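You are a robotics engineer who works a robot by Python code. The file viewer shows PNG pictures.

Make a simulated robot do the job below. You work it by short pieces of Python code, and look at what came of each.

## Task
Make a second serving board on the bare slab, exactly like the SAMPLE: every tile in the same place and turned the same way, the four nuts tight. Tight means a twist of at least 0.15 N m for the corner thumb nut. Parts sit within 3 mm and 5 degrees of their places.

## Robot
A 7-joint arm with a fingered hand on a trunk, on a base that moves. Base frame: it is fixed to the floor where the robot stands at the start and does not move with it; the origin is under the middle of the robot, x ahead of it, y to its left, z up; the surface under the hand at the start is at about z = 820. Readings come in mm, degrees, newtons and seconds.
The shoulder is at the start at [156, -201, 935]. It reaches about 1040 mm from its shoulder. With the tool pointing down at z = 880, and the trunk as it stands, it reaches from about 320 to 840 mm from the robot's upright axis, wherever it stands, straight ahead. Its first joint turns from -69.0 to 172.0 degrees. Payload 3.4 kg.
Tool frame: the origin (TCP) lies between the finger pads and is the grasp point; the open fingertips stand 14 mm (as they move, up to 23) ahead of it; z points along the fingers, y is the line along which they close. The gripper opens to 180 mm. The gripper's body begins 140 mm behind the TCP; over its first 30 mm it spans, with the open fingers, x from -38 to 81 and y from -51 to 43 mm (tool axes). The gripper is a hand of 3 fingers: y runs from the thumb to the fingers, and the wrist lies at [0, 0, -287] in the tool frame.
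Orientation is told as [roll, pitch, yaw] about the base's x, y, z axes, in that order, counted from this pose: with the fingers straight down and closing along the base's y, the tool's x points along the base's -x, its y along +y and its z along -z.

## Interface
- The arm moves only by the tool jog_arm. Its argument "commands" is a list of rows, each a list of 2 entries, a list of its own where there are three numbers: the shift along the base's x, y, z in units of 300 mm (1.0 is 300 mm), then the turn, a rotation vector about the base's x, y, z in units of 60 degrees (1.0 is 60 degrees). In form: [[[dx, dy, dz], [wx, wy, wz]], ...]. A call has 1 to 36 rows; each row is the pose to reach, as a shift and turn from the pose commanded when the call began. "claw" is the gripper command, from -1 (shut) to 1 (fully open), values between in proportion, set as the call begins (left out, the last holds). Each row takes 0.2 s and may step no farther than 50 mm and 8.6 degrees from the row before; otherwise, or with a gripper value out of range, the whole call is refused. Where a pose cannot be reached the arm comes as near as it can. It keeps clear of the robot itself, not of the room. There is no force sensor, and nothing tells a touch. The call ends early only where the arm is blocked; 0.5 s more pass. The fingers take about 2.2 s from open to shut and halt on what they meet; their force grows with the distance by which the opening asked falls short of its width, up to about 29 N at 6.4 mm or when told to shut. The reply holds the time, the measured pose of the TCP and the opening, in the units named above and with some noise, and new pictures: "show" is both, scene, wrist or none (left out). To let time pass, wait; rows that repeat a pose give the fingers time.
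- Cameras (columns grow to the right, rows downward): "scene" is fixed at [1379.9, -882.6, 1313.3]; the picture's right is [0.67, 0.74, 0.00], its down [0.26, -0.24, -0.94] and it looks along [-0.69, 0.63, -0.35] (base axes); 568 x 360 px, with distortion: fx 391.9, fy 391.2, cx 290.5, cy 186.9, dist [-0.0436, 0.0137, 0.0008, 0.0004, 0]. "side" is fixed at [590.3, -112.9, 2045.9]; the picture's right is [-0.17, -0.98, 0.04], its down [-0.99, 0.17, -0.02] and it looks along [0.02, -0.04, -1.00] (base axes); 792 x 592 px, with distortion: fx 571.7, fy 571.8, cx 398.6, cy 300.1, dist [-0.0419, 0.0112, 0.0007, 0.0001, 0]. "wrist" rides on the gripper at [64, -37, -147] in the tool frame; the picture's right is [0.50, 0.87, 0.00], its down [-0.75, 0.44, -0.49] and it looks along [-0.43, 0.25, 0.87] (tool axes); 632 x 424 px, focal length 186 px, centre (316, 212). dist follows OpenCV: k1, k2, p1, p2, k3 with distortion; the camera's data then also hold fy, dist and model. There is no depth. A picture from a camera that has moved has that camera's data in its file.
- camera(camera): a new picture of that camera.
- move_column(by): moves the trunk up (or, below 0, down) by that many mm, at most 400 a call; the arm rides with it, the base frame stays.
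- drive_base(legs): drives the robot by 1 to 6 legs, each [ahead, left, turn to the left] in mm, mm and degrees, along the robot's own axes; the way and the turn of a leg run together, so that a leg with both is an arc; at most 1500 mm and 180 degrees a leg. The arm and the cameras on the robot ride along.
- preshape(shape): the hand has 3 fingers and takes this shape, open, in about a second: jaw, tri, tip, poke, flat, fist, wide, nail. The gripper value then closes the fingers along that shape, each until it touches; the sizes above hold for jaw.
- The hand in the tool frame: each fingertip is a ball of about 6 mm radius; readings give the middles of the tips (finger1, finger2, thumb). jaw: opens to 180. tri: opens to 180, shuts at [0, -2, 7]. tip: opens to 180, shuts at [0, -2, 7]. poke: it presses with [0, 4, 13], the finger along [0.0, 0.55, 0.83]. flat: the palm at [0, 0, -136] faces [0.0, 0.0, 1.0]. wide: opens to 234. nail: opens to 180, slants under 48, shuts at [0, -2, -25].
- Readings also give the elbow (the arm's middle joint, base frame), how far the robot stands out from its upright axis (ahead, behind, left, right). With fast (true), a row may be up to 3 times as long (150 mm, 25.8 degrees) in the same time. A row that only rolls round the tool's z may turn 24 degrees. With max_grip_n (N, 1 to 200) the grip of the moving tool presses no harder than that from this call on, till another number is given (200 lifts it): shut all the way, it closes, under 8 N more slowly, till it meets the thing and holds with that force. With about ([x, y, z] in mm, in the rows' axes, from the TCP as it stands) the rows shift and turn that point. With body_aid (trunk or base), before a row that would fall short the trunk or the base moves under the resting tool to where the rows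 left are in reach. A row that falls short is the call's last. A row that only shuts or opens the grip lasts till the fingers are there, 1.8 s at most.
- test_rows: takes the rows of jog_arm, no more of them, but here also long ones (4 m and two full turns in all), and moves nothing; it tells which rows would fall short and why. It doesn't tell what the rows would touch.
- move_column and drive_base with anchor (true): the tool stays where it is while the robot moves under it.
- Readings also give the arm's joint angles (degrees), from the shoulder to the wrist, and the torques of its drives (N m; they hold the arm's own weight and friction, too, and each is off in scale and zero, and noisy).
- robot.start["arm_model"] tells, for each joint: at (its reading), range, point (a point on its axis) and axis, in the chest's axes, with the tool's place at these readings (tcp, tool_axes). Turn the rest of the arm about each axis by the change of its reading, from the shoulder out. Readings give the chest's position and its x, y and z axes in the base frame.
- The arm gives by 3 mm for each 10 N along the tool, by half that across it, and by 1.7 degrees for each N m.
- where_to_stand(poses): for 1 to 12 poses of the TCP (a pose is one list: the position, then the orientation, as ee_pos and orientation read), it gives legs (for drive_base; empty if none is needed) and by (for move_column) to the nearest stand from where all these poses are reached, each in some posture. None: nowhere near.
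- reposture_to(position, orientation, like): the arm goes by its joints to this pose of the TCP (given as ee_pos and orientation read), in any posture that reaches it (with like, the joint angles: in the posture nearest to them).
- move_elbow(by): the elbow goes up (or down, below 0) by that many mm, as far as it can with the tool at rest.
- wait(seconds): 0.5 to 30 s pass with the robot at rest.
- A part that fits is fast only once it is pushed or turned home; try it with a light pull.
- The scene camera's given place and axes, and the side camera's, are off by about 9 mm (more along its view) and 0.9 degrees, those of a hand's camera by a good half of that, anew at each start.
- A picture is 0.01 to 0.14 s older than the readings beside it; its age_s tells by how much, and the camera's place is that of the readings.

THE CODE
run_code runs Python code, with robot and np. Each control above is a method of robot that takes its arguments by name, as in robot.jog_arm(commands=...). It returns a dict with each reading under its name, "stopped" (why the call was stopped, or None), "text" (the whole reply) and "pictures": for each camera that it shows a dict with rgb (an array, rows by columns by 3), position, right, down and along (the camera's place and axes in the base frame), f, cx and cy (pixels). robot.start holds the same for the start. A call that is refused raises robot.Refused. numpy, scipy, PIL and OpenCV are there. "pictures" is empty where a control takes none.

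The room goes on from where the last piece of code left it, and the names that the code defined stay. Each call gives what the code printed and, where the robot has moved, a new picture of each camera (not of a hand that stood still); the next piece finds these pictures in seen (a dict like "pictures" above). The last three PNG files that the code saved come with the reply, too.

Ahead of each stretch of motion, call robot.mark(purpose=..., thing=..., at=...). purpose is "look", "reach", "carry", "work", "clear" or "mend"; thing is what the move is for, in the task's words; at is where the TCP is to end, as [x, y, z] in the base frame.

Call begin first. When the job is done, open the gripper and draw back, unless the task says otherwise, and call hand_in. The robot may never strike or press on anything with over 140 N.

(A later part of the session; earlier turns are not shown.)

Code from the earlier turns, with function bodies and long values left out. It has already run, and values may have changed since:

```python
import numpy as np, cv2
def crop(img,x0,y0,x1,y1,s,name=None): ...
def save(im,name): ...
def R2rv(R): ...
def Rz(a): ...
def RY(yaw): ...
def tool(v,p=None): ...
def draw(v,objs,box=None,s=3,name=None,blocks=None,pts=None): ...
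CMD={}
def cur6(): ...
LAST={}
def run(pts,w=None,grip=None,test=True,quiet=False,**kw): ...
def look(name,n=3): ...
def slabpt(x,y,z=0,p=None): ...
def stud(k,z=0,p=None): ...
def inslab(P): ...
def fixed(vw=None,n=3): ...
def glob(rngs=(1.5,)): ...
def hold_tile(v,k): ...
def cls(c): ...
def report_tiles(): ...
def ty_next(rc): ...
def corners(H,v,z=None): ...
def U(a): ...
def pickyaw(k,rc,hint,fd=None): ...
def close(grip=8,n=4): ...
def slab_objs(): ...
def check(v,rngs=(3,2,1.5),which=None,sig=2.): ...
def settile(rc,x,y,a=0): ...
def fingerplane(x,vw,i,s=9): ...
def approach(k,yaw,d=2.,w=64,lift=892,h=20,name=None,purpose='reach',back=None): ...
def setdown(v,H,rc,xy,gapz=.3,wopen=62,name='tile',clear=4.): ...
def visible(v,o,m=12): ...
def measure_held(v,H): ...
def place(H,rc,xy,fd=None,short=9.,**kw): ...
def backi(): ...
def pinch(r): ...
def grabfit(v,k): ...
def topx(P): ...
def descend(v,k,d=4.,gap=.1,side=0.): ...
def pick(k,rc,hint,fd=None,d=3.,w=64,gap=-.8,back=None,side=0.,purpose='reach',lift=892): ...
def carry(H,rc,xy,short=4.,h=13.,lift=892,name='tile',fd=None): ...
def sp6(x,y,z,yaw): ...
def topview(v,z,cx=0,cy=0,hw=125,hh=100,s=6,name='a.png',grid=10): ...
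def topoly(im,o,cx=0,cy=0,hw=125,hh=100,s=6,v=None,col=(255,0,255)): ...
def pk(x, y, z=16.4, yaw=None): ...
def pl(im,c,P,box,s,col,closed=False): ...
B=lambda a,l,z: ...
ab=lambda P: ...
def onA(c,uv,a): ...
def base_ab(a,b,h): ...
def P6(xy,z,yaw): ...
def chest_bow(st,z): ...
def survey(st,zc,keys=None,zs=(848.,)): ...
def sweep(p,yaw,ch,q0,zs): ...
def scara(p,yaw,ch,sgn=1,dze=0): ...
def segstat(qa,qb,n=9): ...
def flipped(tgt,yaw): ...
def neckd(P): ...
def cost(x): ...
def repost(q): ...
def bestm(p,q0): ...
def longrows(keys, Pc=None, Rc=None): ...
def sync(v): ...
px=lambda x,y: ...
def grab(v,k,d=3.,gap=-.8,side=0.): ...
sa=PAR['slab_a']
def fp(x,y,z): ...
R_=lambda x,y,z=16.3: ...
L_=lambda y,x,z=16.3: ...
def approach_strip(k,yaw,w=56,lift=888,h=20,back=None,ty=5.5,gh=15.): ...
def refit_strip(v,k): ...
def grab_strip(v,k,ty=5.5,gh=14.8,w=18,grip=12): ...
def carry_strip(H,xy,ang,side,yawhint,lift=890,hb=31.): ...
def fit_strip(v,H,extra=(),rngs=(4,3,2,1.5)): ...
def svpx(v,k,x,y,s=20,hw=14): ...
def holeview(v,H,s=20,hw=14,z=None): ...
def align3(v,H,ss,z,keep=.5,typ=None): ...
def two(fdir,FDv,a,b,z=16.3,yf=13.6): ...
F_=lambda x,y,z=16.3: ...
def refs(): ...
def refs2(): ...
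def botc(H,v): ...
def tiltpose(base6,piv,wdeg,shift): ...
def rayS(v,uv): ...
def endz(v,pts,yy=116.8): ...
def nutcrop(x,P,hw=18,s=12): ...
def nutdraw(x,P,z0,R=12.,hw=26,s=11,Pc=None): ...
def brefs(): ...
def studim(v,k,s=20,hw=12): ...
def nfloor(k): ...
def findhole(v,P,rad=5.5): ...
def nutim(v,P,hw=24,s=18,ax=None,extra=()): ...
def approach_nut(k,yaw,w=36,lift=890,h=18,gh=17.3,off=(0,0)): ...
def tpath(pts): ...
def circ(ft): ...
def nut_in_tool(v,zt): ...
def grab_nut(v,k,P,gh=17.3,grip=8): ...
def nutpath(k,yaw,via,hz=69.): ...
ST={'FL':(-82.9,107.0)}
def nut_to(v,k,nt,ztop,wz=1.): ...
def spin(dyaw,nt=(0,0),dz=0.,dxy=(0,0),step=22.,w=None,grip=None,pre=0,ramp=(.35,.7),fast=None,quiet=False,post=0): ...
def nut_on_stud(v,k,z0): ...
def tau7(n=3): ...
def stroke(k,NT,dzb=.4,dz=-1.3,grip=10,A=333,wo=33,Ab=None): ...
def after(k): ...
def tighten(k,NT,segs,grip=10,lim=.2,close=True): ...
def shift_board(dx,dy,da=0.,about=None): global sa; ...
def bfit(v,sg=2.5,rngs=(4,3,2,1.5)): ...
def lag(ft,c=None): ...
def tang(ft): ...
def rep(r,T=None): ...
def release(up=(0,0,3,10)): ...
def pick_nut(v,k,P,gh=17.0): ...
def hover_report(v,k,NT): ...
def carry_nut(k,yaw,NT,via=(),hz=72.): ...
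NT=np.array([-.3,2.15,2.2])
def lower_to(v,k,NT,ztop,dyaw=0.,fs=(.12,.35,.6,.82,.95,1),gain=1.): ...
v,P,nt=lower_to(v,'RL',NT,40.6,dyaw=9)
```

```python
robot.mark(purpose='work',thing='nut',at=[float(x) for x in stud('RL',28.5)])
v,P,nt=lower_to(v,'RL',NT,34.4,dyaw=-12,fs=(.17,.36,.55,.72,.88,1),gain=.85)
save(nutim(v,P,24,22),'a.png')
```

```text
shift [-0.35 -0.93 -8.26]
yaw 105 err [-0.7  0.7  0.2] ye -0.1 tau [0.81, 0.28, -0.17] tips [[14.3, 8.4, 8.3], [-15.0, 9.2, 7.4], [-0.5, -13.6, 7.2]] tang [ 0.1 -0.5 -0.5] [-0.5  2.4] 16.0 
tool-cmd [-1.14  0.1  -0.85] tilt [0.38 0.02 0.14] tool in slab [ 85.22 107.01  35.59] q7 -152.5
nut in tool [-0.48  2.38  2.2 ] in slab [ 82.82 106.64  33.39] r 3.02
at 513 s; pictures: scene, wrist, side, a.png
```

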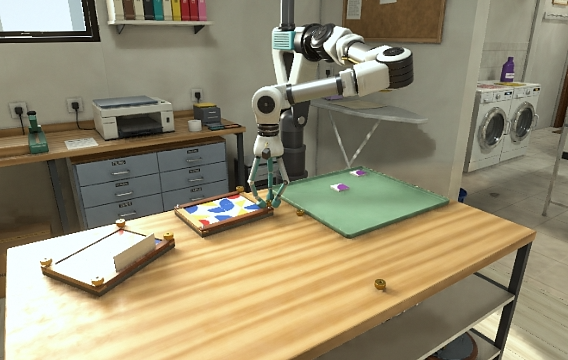

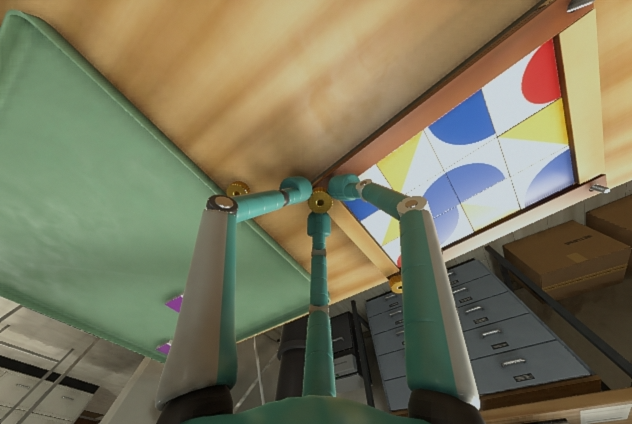

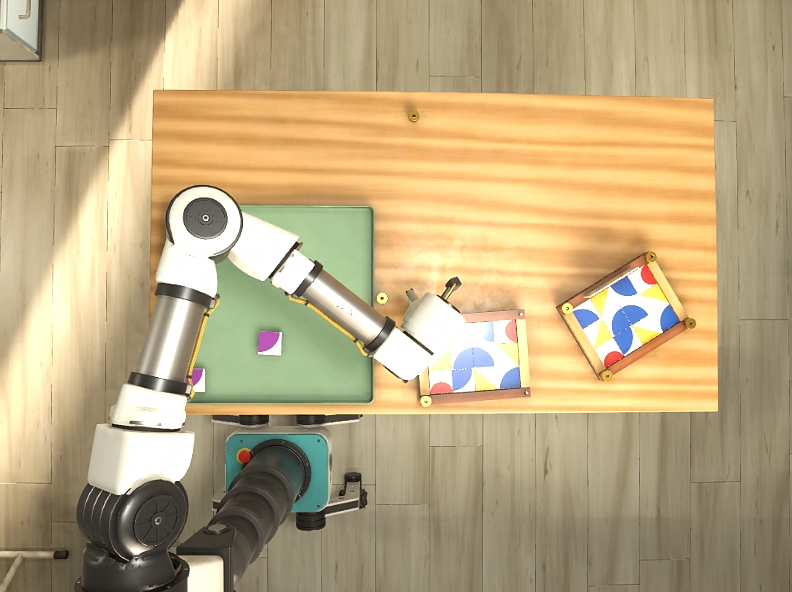

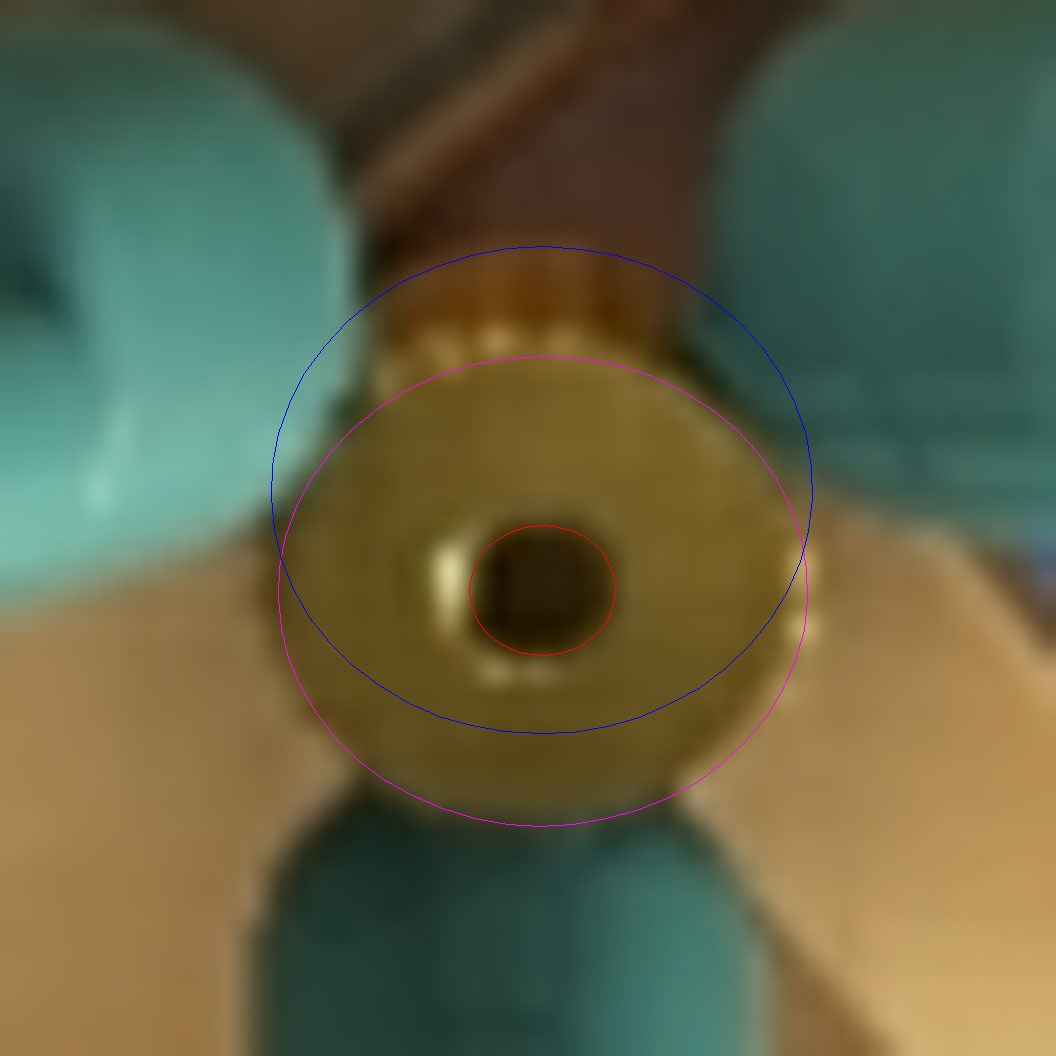

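```python
def spin(dyaw,nt=(0,0),dz=0.,dxy=(0,0),step=23.5,w=None,grip=None,pre=0,ramp=(.35,.7),quiet=False,post=0,dz1=0.,a1=70.):
    A=abs(dyaw); head=[step*x for x in ramp]
    if A>sum(head)*2+step*.5:
        n=int(np.ceil((A-2*sum(head))/step)); steps=head+[(A-2*sum(head))/n]*n+head[::-1]
    else:
        n=max(1,int(np.ceil(A/(step*.5)))); steps=[A/n]*n
    ang=np.sign(dyaw)*np.cumsum(steps); ang=np.r_[[0]*pre,ang,[ang[-1]]*post]
    y0=CMD['yaw']; p0=CMD['p'].copy(); o=RY(y0)@np.r_[nt[0],nt[1],0]; rows=[]
    for a in ang:
        f=a/dyaw; d=o-Rz(a)@o+np.r_[np.array(dxy)*min(1,3*f),dz*f+dz1*min(1,abs(a)/min(a1,A))]
        rows.append([[float(x) for x in d/300],[0.,0.,float(a/60)]])
    kw={}
    if w is not None: kw['claw']=-1. if w<=0 else float(w/90-1)
    if grip is not None: kw['max_grip_n']=grip
    r=robot.jog_arm(commands=rows,**kw)
    if w is not None: CMD['w']=w
    LAST['r']=r; CMD['p']=p0+d; CMD['yaw']=y0+dyaw; CMD['tilt']=(Rz(dyaw)@np.r_[CMD['tilt'],0])[:2]
    if r['stopped']: print('STOPPED',r['stopped']); raise RuntimeError(r['text'][:600])
    if not quiet: print('t %.0f q7 %.0f'%(r['t'],r['joint angles'][6]),end=' '); rep(r)
    return r
def after(k):
    v=look('N'+k,3); tp,tR=bfit(v,rngs=(3,2,1.5)); Q,q,rr=nut_on_stud(v,k,inslab(tp)[2]-2.3)
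    print('tool-cmd',(tp-v['cmd'][:3]).round(2),'tool',inslab(tp).round(2),'nut top',q.round(2),'in tool',((Q-tp)@tR).round(2))
    return v,Q
r=spin(-317,NT,dz1=-4.0,dz=-1.2,a1=70,step=21)
v,Q=after('RL'); save(nutim(v,Q,24,22),'a.png'); TURN=317+12
```

```text
t 517 q7 164 yaw -212 err [-1.5 -0.5  0.2] ye 0.0 tau [0.78, 0.08, -0.13] tips [[13.1, 8.0, 7.4], [-15.1, 7.7, 5.6], [-0.5, -13.6, 7.2]] tang [ 0.4  0.9 -0.5] [-0.9  1.8] 15.4 
tool-cmd [-1.13 -0.61 -0.6 ] tool [ 84.4  107.62  30.64] nut top [ 82.85 106.65  30.55] in tool [-0.95  1.56  0.08]
at 517 s; pictures: scene, wrist, side, a.png
```

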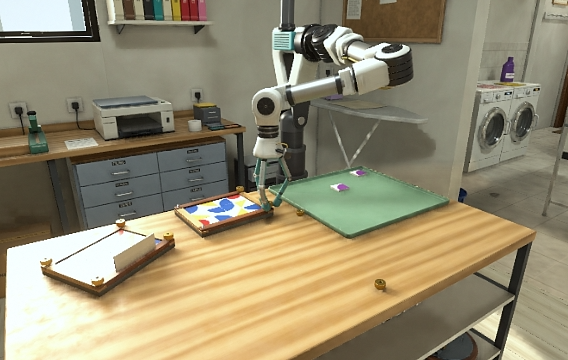

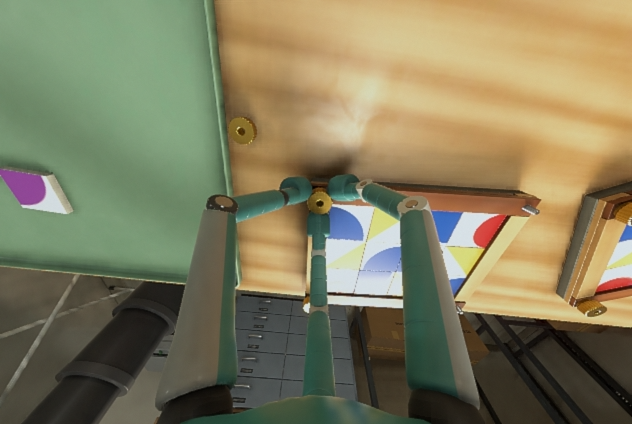

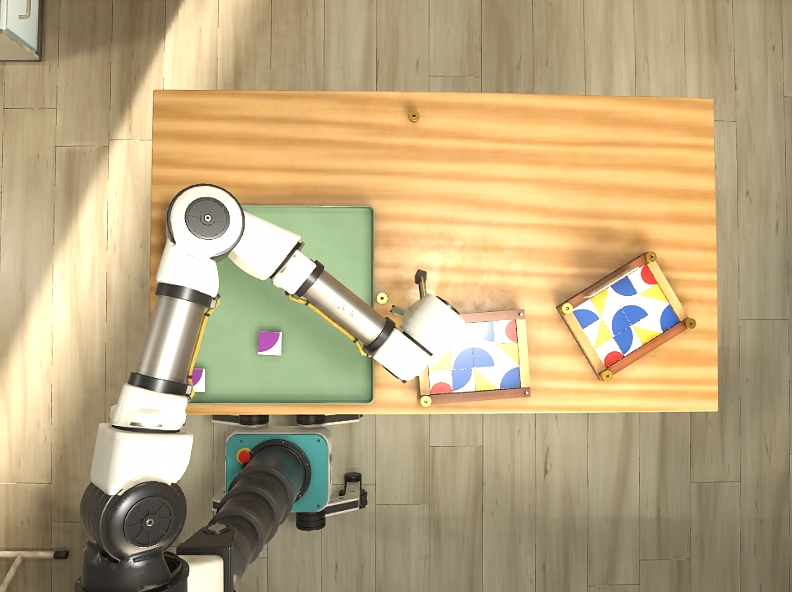

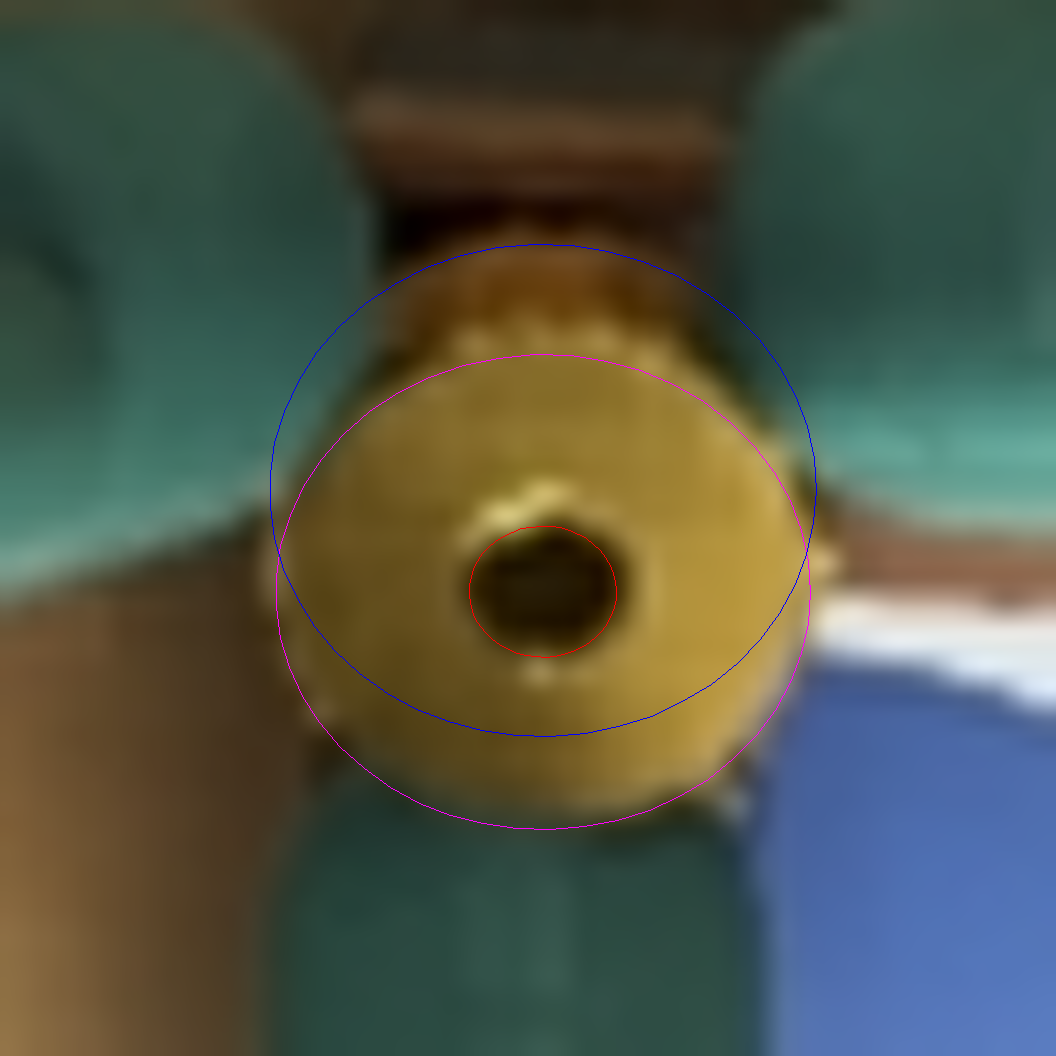

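```python
NT=np.array([-.2,1.6,2.2])
def loaded(r,lim=0.0): return r['joint torques'][6]>lim or abs(tang(r['fingertips'])[:2]).mean()>1.6
def stroke(k,NT,dzb=.3,dz=-1.2,grip=10,A=333,Ab=None,dxy=(0,0)):
    spin(A if Ab is None else Ab,NT,w=33,pre=1,dz=dzb,quiet=True,dxy=dxy)
    r=spin(-A,NT,w=10,grip=grip,pre=3,dz=dz); v,Q=after(k); return r,v,Q
ims=[]
for i in range(2):
    r,v,Q=stroke('RL',NT,dzb=1.0 if i==0 else .3,A=331 if i else 332,Ab=331 if i else 330); TURN+=331; ims.append(nutim(v,Q,20,22))
    if loaded(r): print('loaded'); break
save(np.hstack(ims),'a.png')
```

```text
t 527 q7 165 yaw -214 err [-0.5  1.   0.1] ye 0.2 tau [1.38, 0.25, -0.1] tips [[13.5, 7.3, 5.8], [-15.5, 8.0, 6.4], [-0.6, -14.5, 6.6]] tang [-0.4  0.8 -0.6] [-1.2  1.3] 15.8 
tool-cmd [-0.86 -0.32 -1.04] tool [ 84.69 107.91  30.  ] nut top [ 82.85 106.76  29.62] in tool [-1.08  1.89  0.36]
t 537 q7 166 yaw -214 err [-0.9  0.4  0.5] ye 0.2 tau [0.94, 0.29, -0.18] tips [[12.3, 8.4, 7.1], [-14.5, 7.8, 6.8], [-0.2, -13.4, 5.0]] tang [ 1.1  0.5 -0.2] [-1.   1.5] 14.9 
tool-cmd [-0.92  0.14 -0.72] tool [ 84.58 108.36  29.42] nut top [ 82.84 106.87  29.16] in tool [-0.83  2.13  0.25]
at 537 s; pictures: scene, wrist, side, a.png
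```

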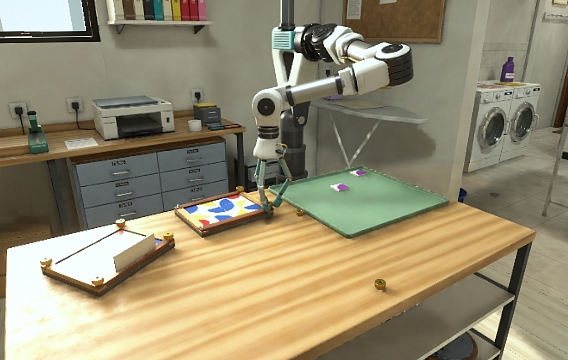

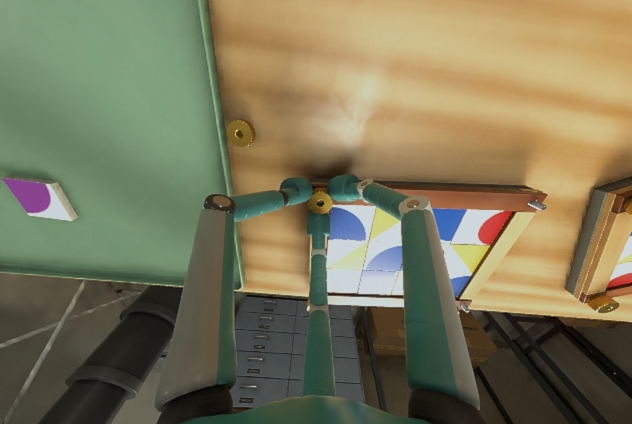

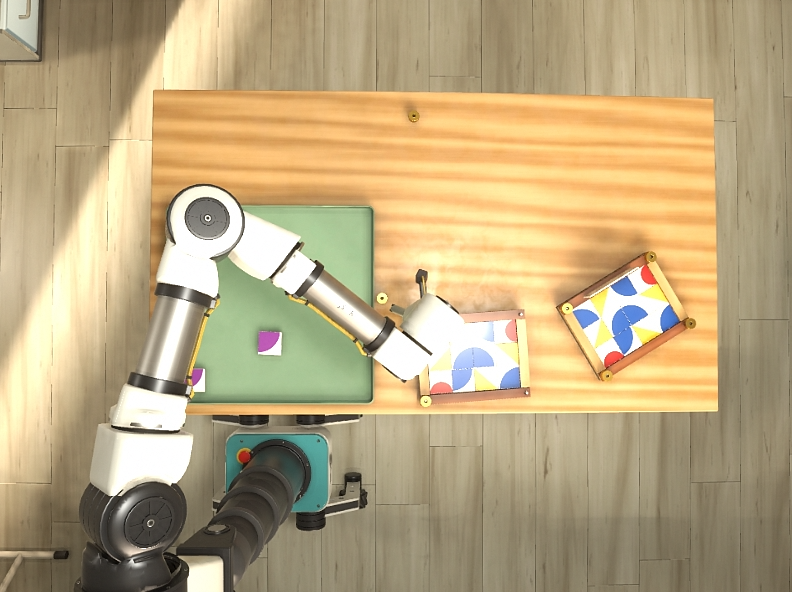

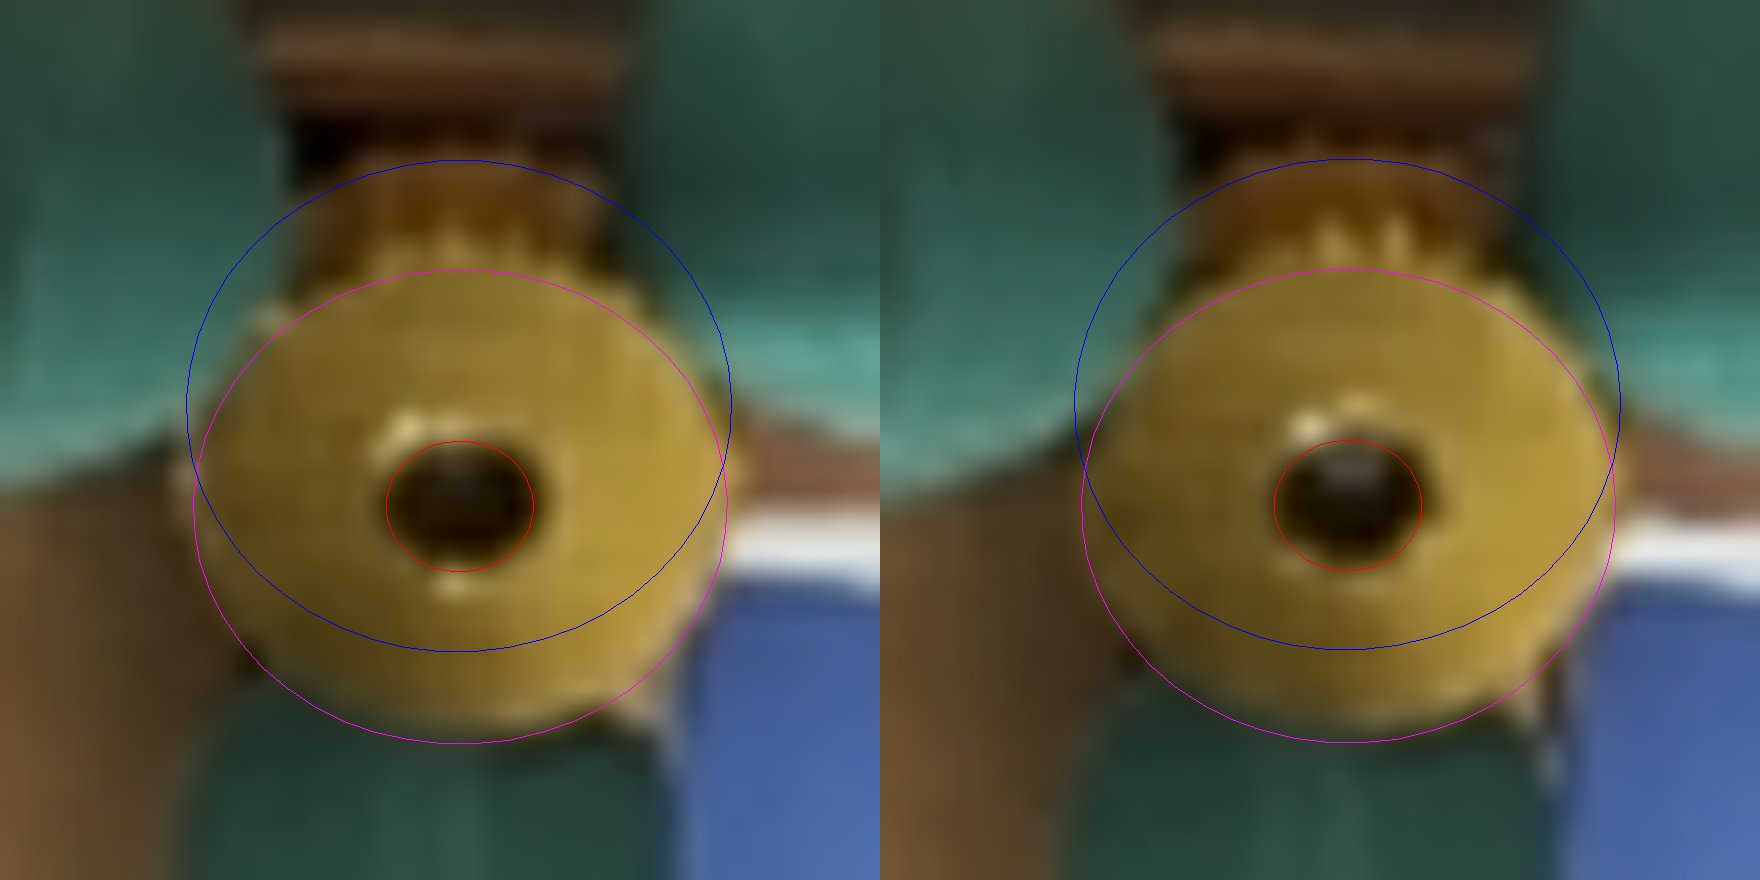

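```python
def segs(k,NT,S,grip=16,Ab=None,dzb=.2):
    global TURN
    if Ab: spin(Ab,NT,w=33,pre=1,dz=dzb,quiet=True)
    for i,a in enumerate(S):
        first=i==0 and Ab
        r=spin(-a,NT,w=10 if first else None,grip=grip if first else None,pre=3 if first else 0,dz=-a/333*1.0,ramp=(.5,)); TURN+=a
        if loaded(r,-.03): print('loaded at',TURN); return True
    return False
NT=np.array([-.4,1.6,2.2])
ld=segs('RL',NT,[150,61,60,60],Ab=331)
v,Q=after('RL'); save(nutim(v,Q,24,22),'a.png')
```

```text
t 545 q7 -15 yaw -33 err [-0.8 -0.6  0. ] ye -0.1 tau [0.59, 0.75, -0.15] tips [[13.8, 7.3, 6.9], [-14.8, 7.8, 5.6], [-0.4, -12.7, 5.2]] tang [-0.6  0.6 -0.4] [-0.6  2.5] 15.2 
t 547 q7 46 yaw -94 err [-1.1  0.6 -0.4] ye -0.1 tau [1.1, 0.84, -0.21] tips [[13.0, 7.4, 5.7], [-14.8, 7.8, 5.6], [-0.4, -12.7, 5.2]] tang [-0.1  0.6 -0.4] [-1.   2.2] 14.9 
t 548 q7 106 yaw -154 err [-1.7  1.1  0.5] ye -0.2 tau [1.61, 0.61, -0.14] tips [[13.0, 7.4, 5.7], [-13.8, 8.6, 6.1], [-0.4, -12.7, 5.2]] tang [-0.1 -0.5 -0.4] [-0.7  2. ] 14.7 
t 549 q7 166 yaw -214 err [-0.8  1.3 -0.1] ye -0.2 tau [1.6, 0.12, -0.15] tips [[13.7, 7.7, 6.6], [-13.8, 8.6, 6.1], [-0.9, -12.3, 5.3]] tang [-0.2 -0.5 -0.9] [-0.2  2.5] 14.9 
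tool-cmd [-1.12  0.53 -1.51] tool [ 84.35 108.73  27.83] nut top [ 82.85 106.8   28.47] in tool [-0.4   2.42 -0.64]
at 549 s; pictures: scene, wrist, side, a.png
```

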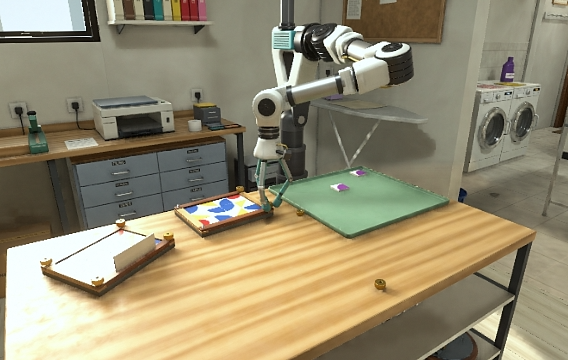

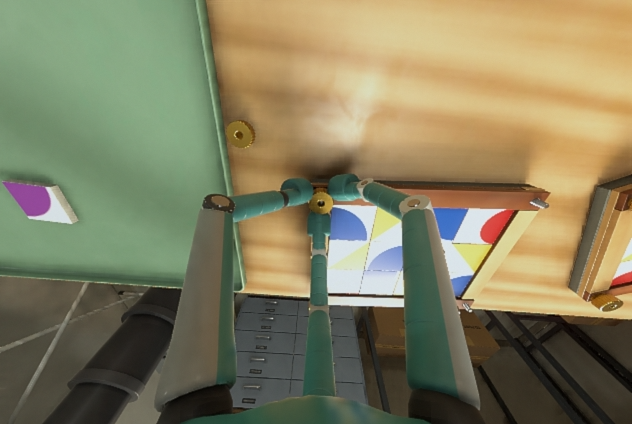

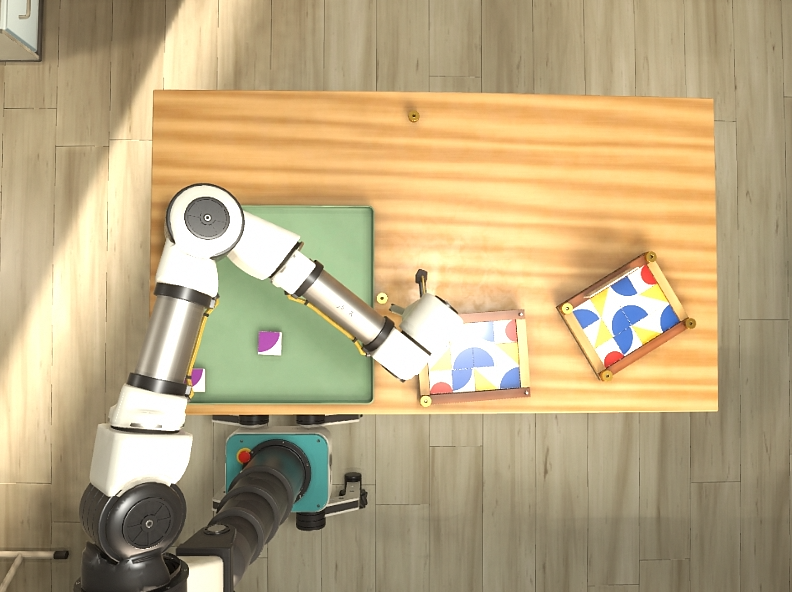

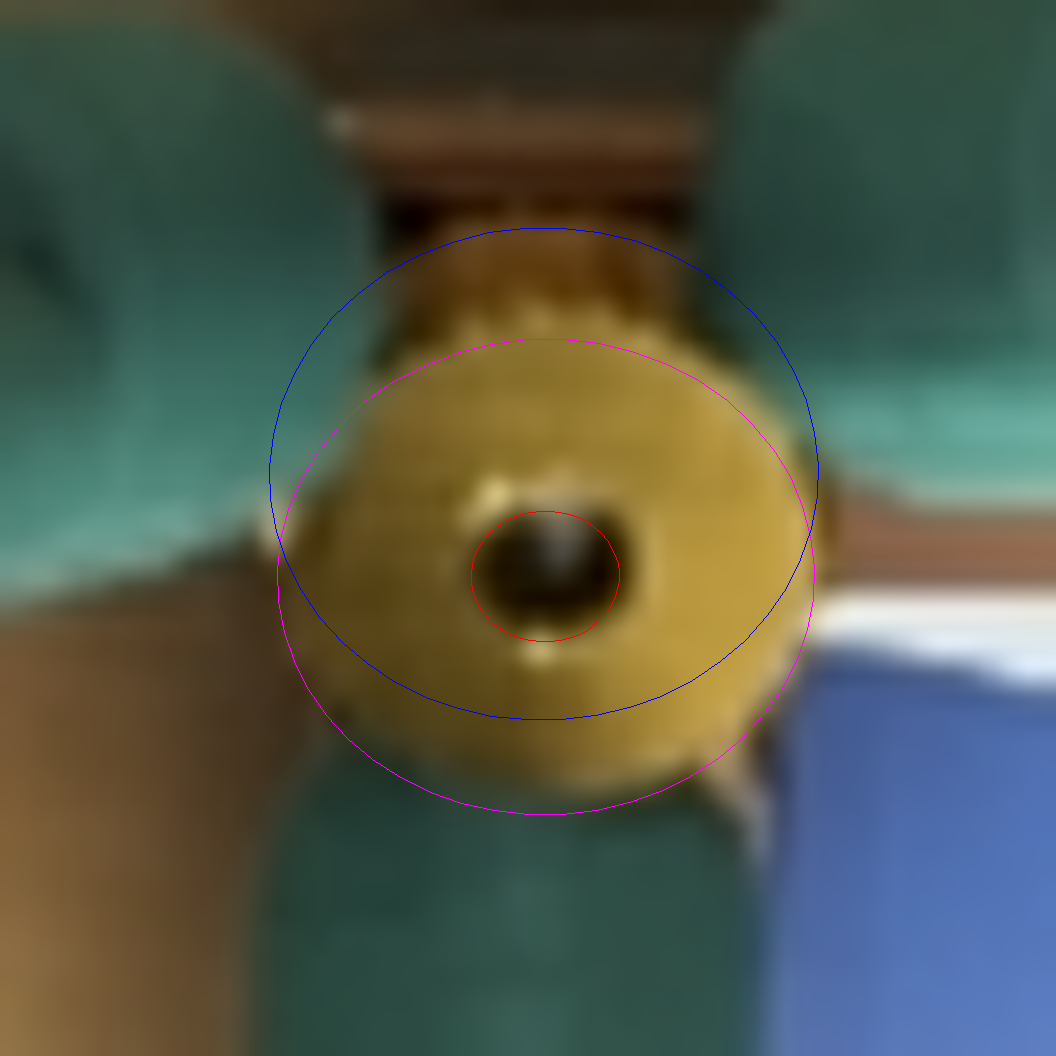

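```python
print(TURN)
ld=segs('RL',NT,[47]*7,Ab=329,grip=24,dzb=.9)
print(tau7(3))
v,Q=after('RL'); save(nutim(v,Q,24,22),'a.png')
```

```text
1322
t 556 q7 -116 yaw 68 err [-2.4 -0.9 -0.4] ye -0.1 tau [-0.11, 0.91, -0.17] tips [[13.2, 7.6, 6.1], [-15.0, 7.7, 5.6], [1.1, -13.2, 4.0]] tang [-0.   0.8  1.1] [-0.9  1.9] 15.2 
t 558 q7 -69 yaw 21 err [-2.7 -0.5 -0.6] ye 0.0 tau [0.56, 0.95, -0.16] tips [[12.5, 8.1, 6.4], [-15.3, 7.7, 6.3], [1.1, -13.2, 4.0]] tang [0.8 1.  1.1] [-1.3  1.8] 15.2 
t 559 q7 -22 yaw -26 err [-2.4  1.   0. ] ye -0.3 tau [1.28, 0.6, -0.19] tips [[12.5, 8.1, 6.4], [-15.1, 8.5, 5.3], [0.5, -13.0, 4.8]] tang [0.8 0.2 0.5] [-1.4  2. ] 15.2 
t 560 q7 24 yaw -73 err [-1.2  2.8 -1.3] ye -0.2 tau [1.51, 0.3, -0.18] tips [[12.5, 8.1, 6.4], [-15.1, 8.5, 5.3], [0.5, -13.0, 4.8]] tang [0.8 0.2 0.5] [-1.4  2. ] 15.2 
t 561 q7 71 yaw -120 err [-0.8 -0.6  0.1] ye 0.3 tau [1.25, 0.12, -0.11] tips [[12.5, 8.1, 6.4], [-13.6, 9.9, 6.2], [0.7, -14.1, 4.8]] tang [ 0.8 -1.8  0.7] [-1.1  1.1] 15.3 
t 563 q7 118 yaw -167 err [ 0.8  0.4 -0.8] ye 0.1 tau [0.25, -0.31, -0.06] tips [[11.9, 2.9, 5.2], [-13.4, 11.7, 6.2], [0.4, -12.7, 5.5]] tang [-3.4 -3.4  0.4] [-2.7  1.6] 14.7 
loaded at 1604
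[-0.06, -0.19, -0.25]
tool-cmd [-8.35  3.17 -0.  ] tool [ 75.65 111.09  29.4 ] nut top [ 86.96 104.22  22.25] in tool [ 8.47 10.19  7.11]
at 564 s; pictures: scene, wrist, side, a.png
```

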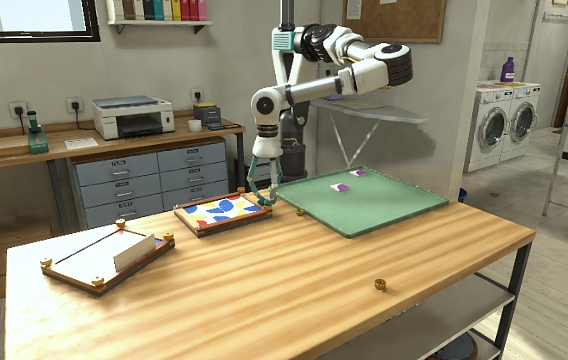

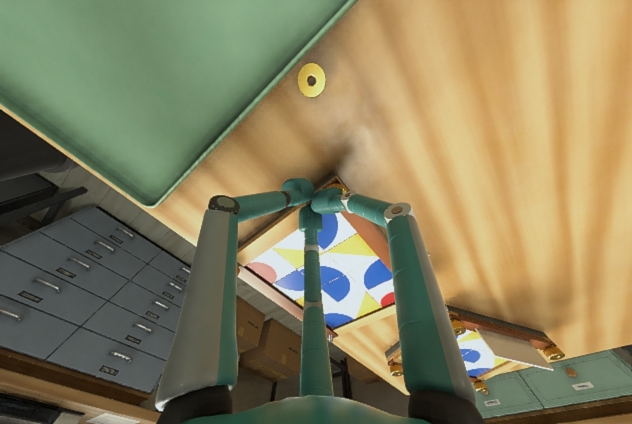

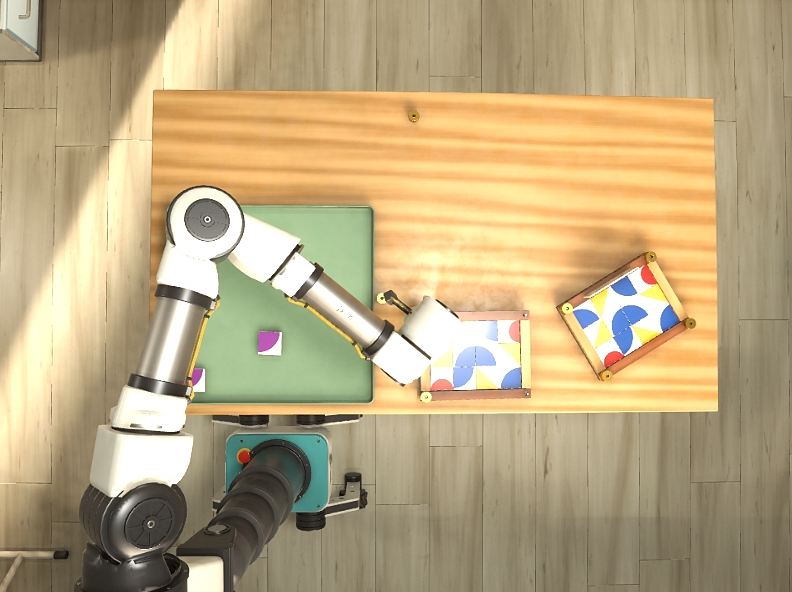

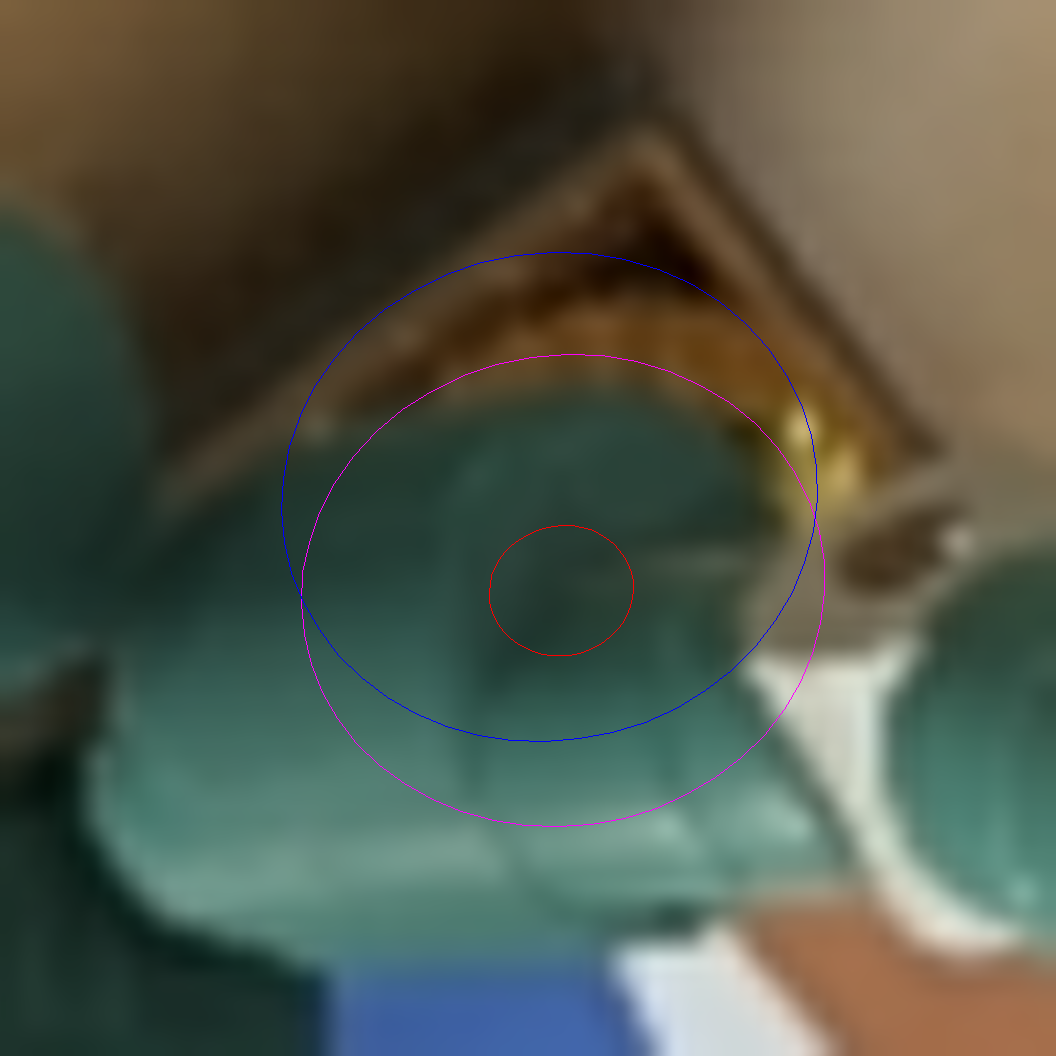

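```python
r=robot.wait(seconds=.5); LAST['r']=r; rep(r); print(r['joint torques'])
e=np.array(r['ee_pos'])-CMD['p']; c=cur6()
robot.mark(purpose='mend',thing='nut',at=[float(c[0]),float(c[1]),float(c[2]+13)])
e2=np.r_[e[:2]*.6,0,0,0,0]
rows=[c+e2+[0,0,3,0,0,0],c+e2+[0,0,8,0,0,0],c+e2*.6+[0,0,13,0,0,0]]
r=run(rows,w=38,test=False)
v=look('NRL',4); fixed(v) if False else None
sd=robot.camera(camera='side')['pictures']['side']; crop(sd['rgb'],400,290,545,415,9,'b.png')
draw(v,brefs(),box=[220,140,480,380],s=6,name='a.png')
```

```text
yaw -167 err [-7.5  0.1  4.6] ye -0.6 tau [1.93, 1.96, -0.22] tips [[0.5, 0.3, 3.7], [-10.9, 5.8, 8.1], [0.3, -11.8, 7.1]] tang [0.  0.4 0.3] [-9.4 -5.6] 11.5 
[-10.89, 16.46, -4.71, -2.42, 1.93, 1.96, -0.22]
yaw -167 err [-1.1  0.1  0.6] ye -0.3 tau [0.76, 0.06, -0.14] tips [[21.7, 13.1, 7.6], [-21.4, 11.9, 6.9], [0.4, -25.2, 8.0]] tang [0.5 0.4 0.4] [ 0.5 -0.2] 25.0
at 567 s; pictures: scene, wrist, side, b.png, a.png
```

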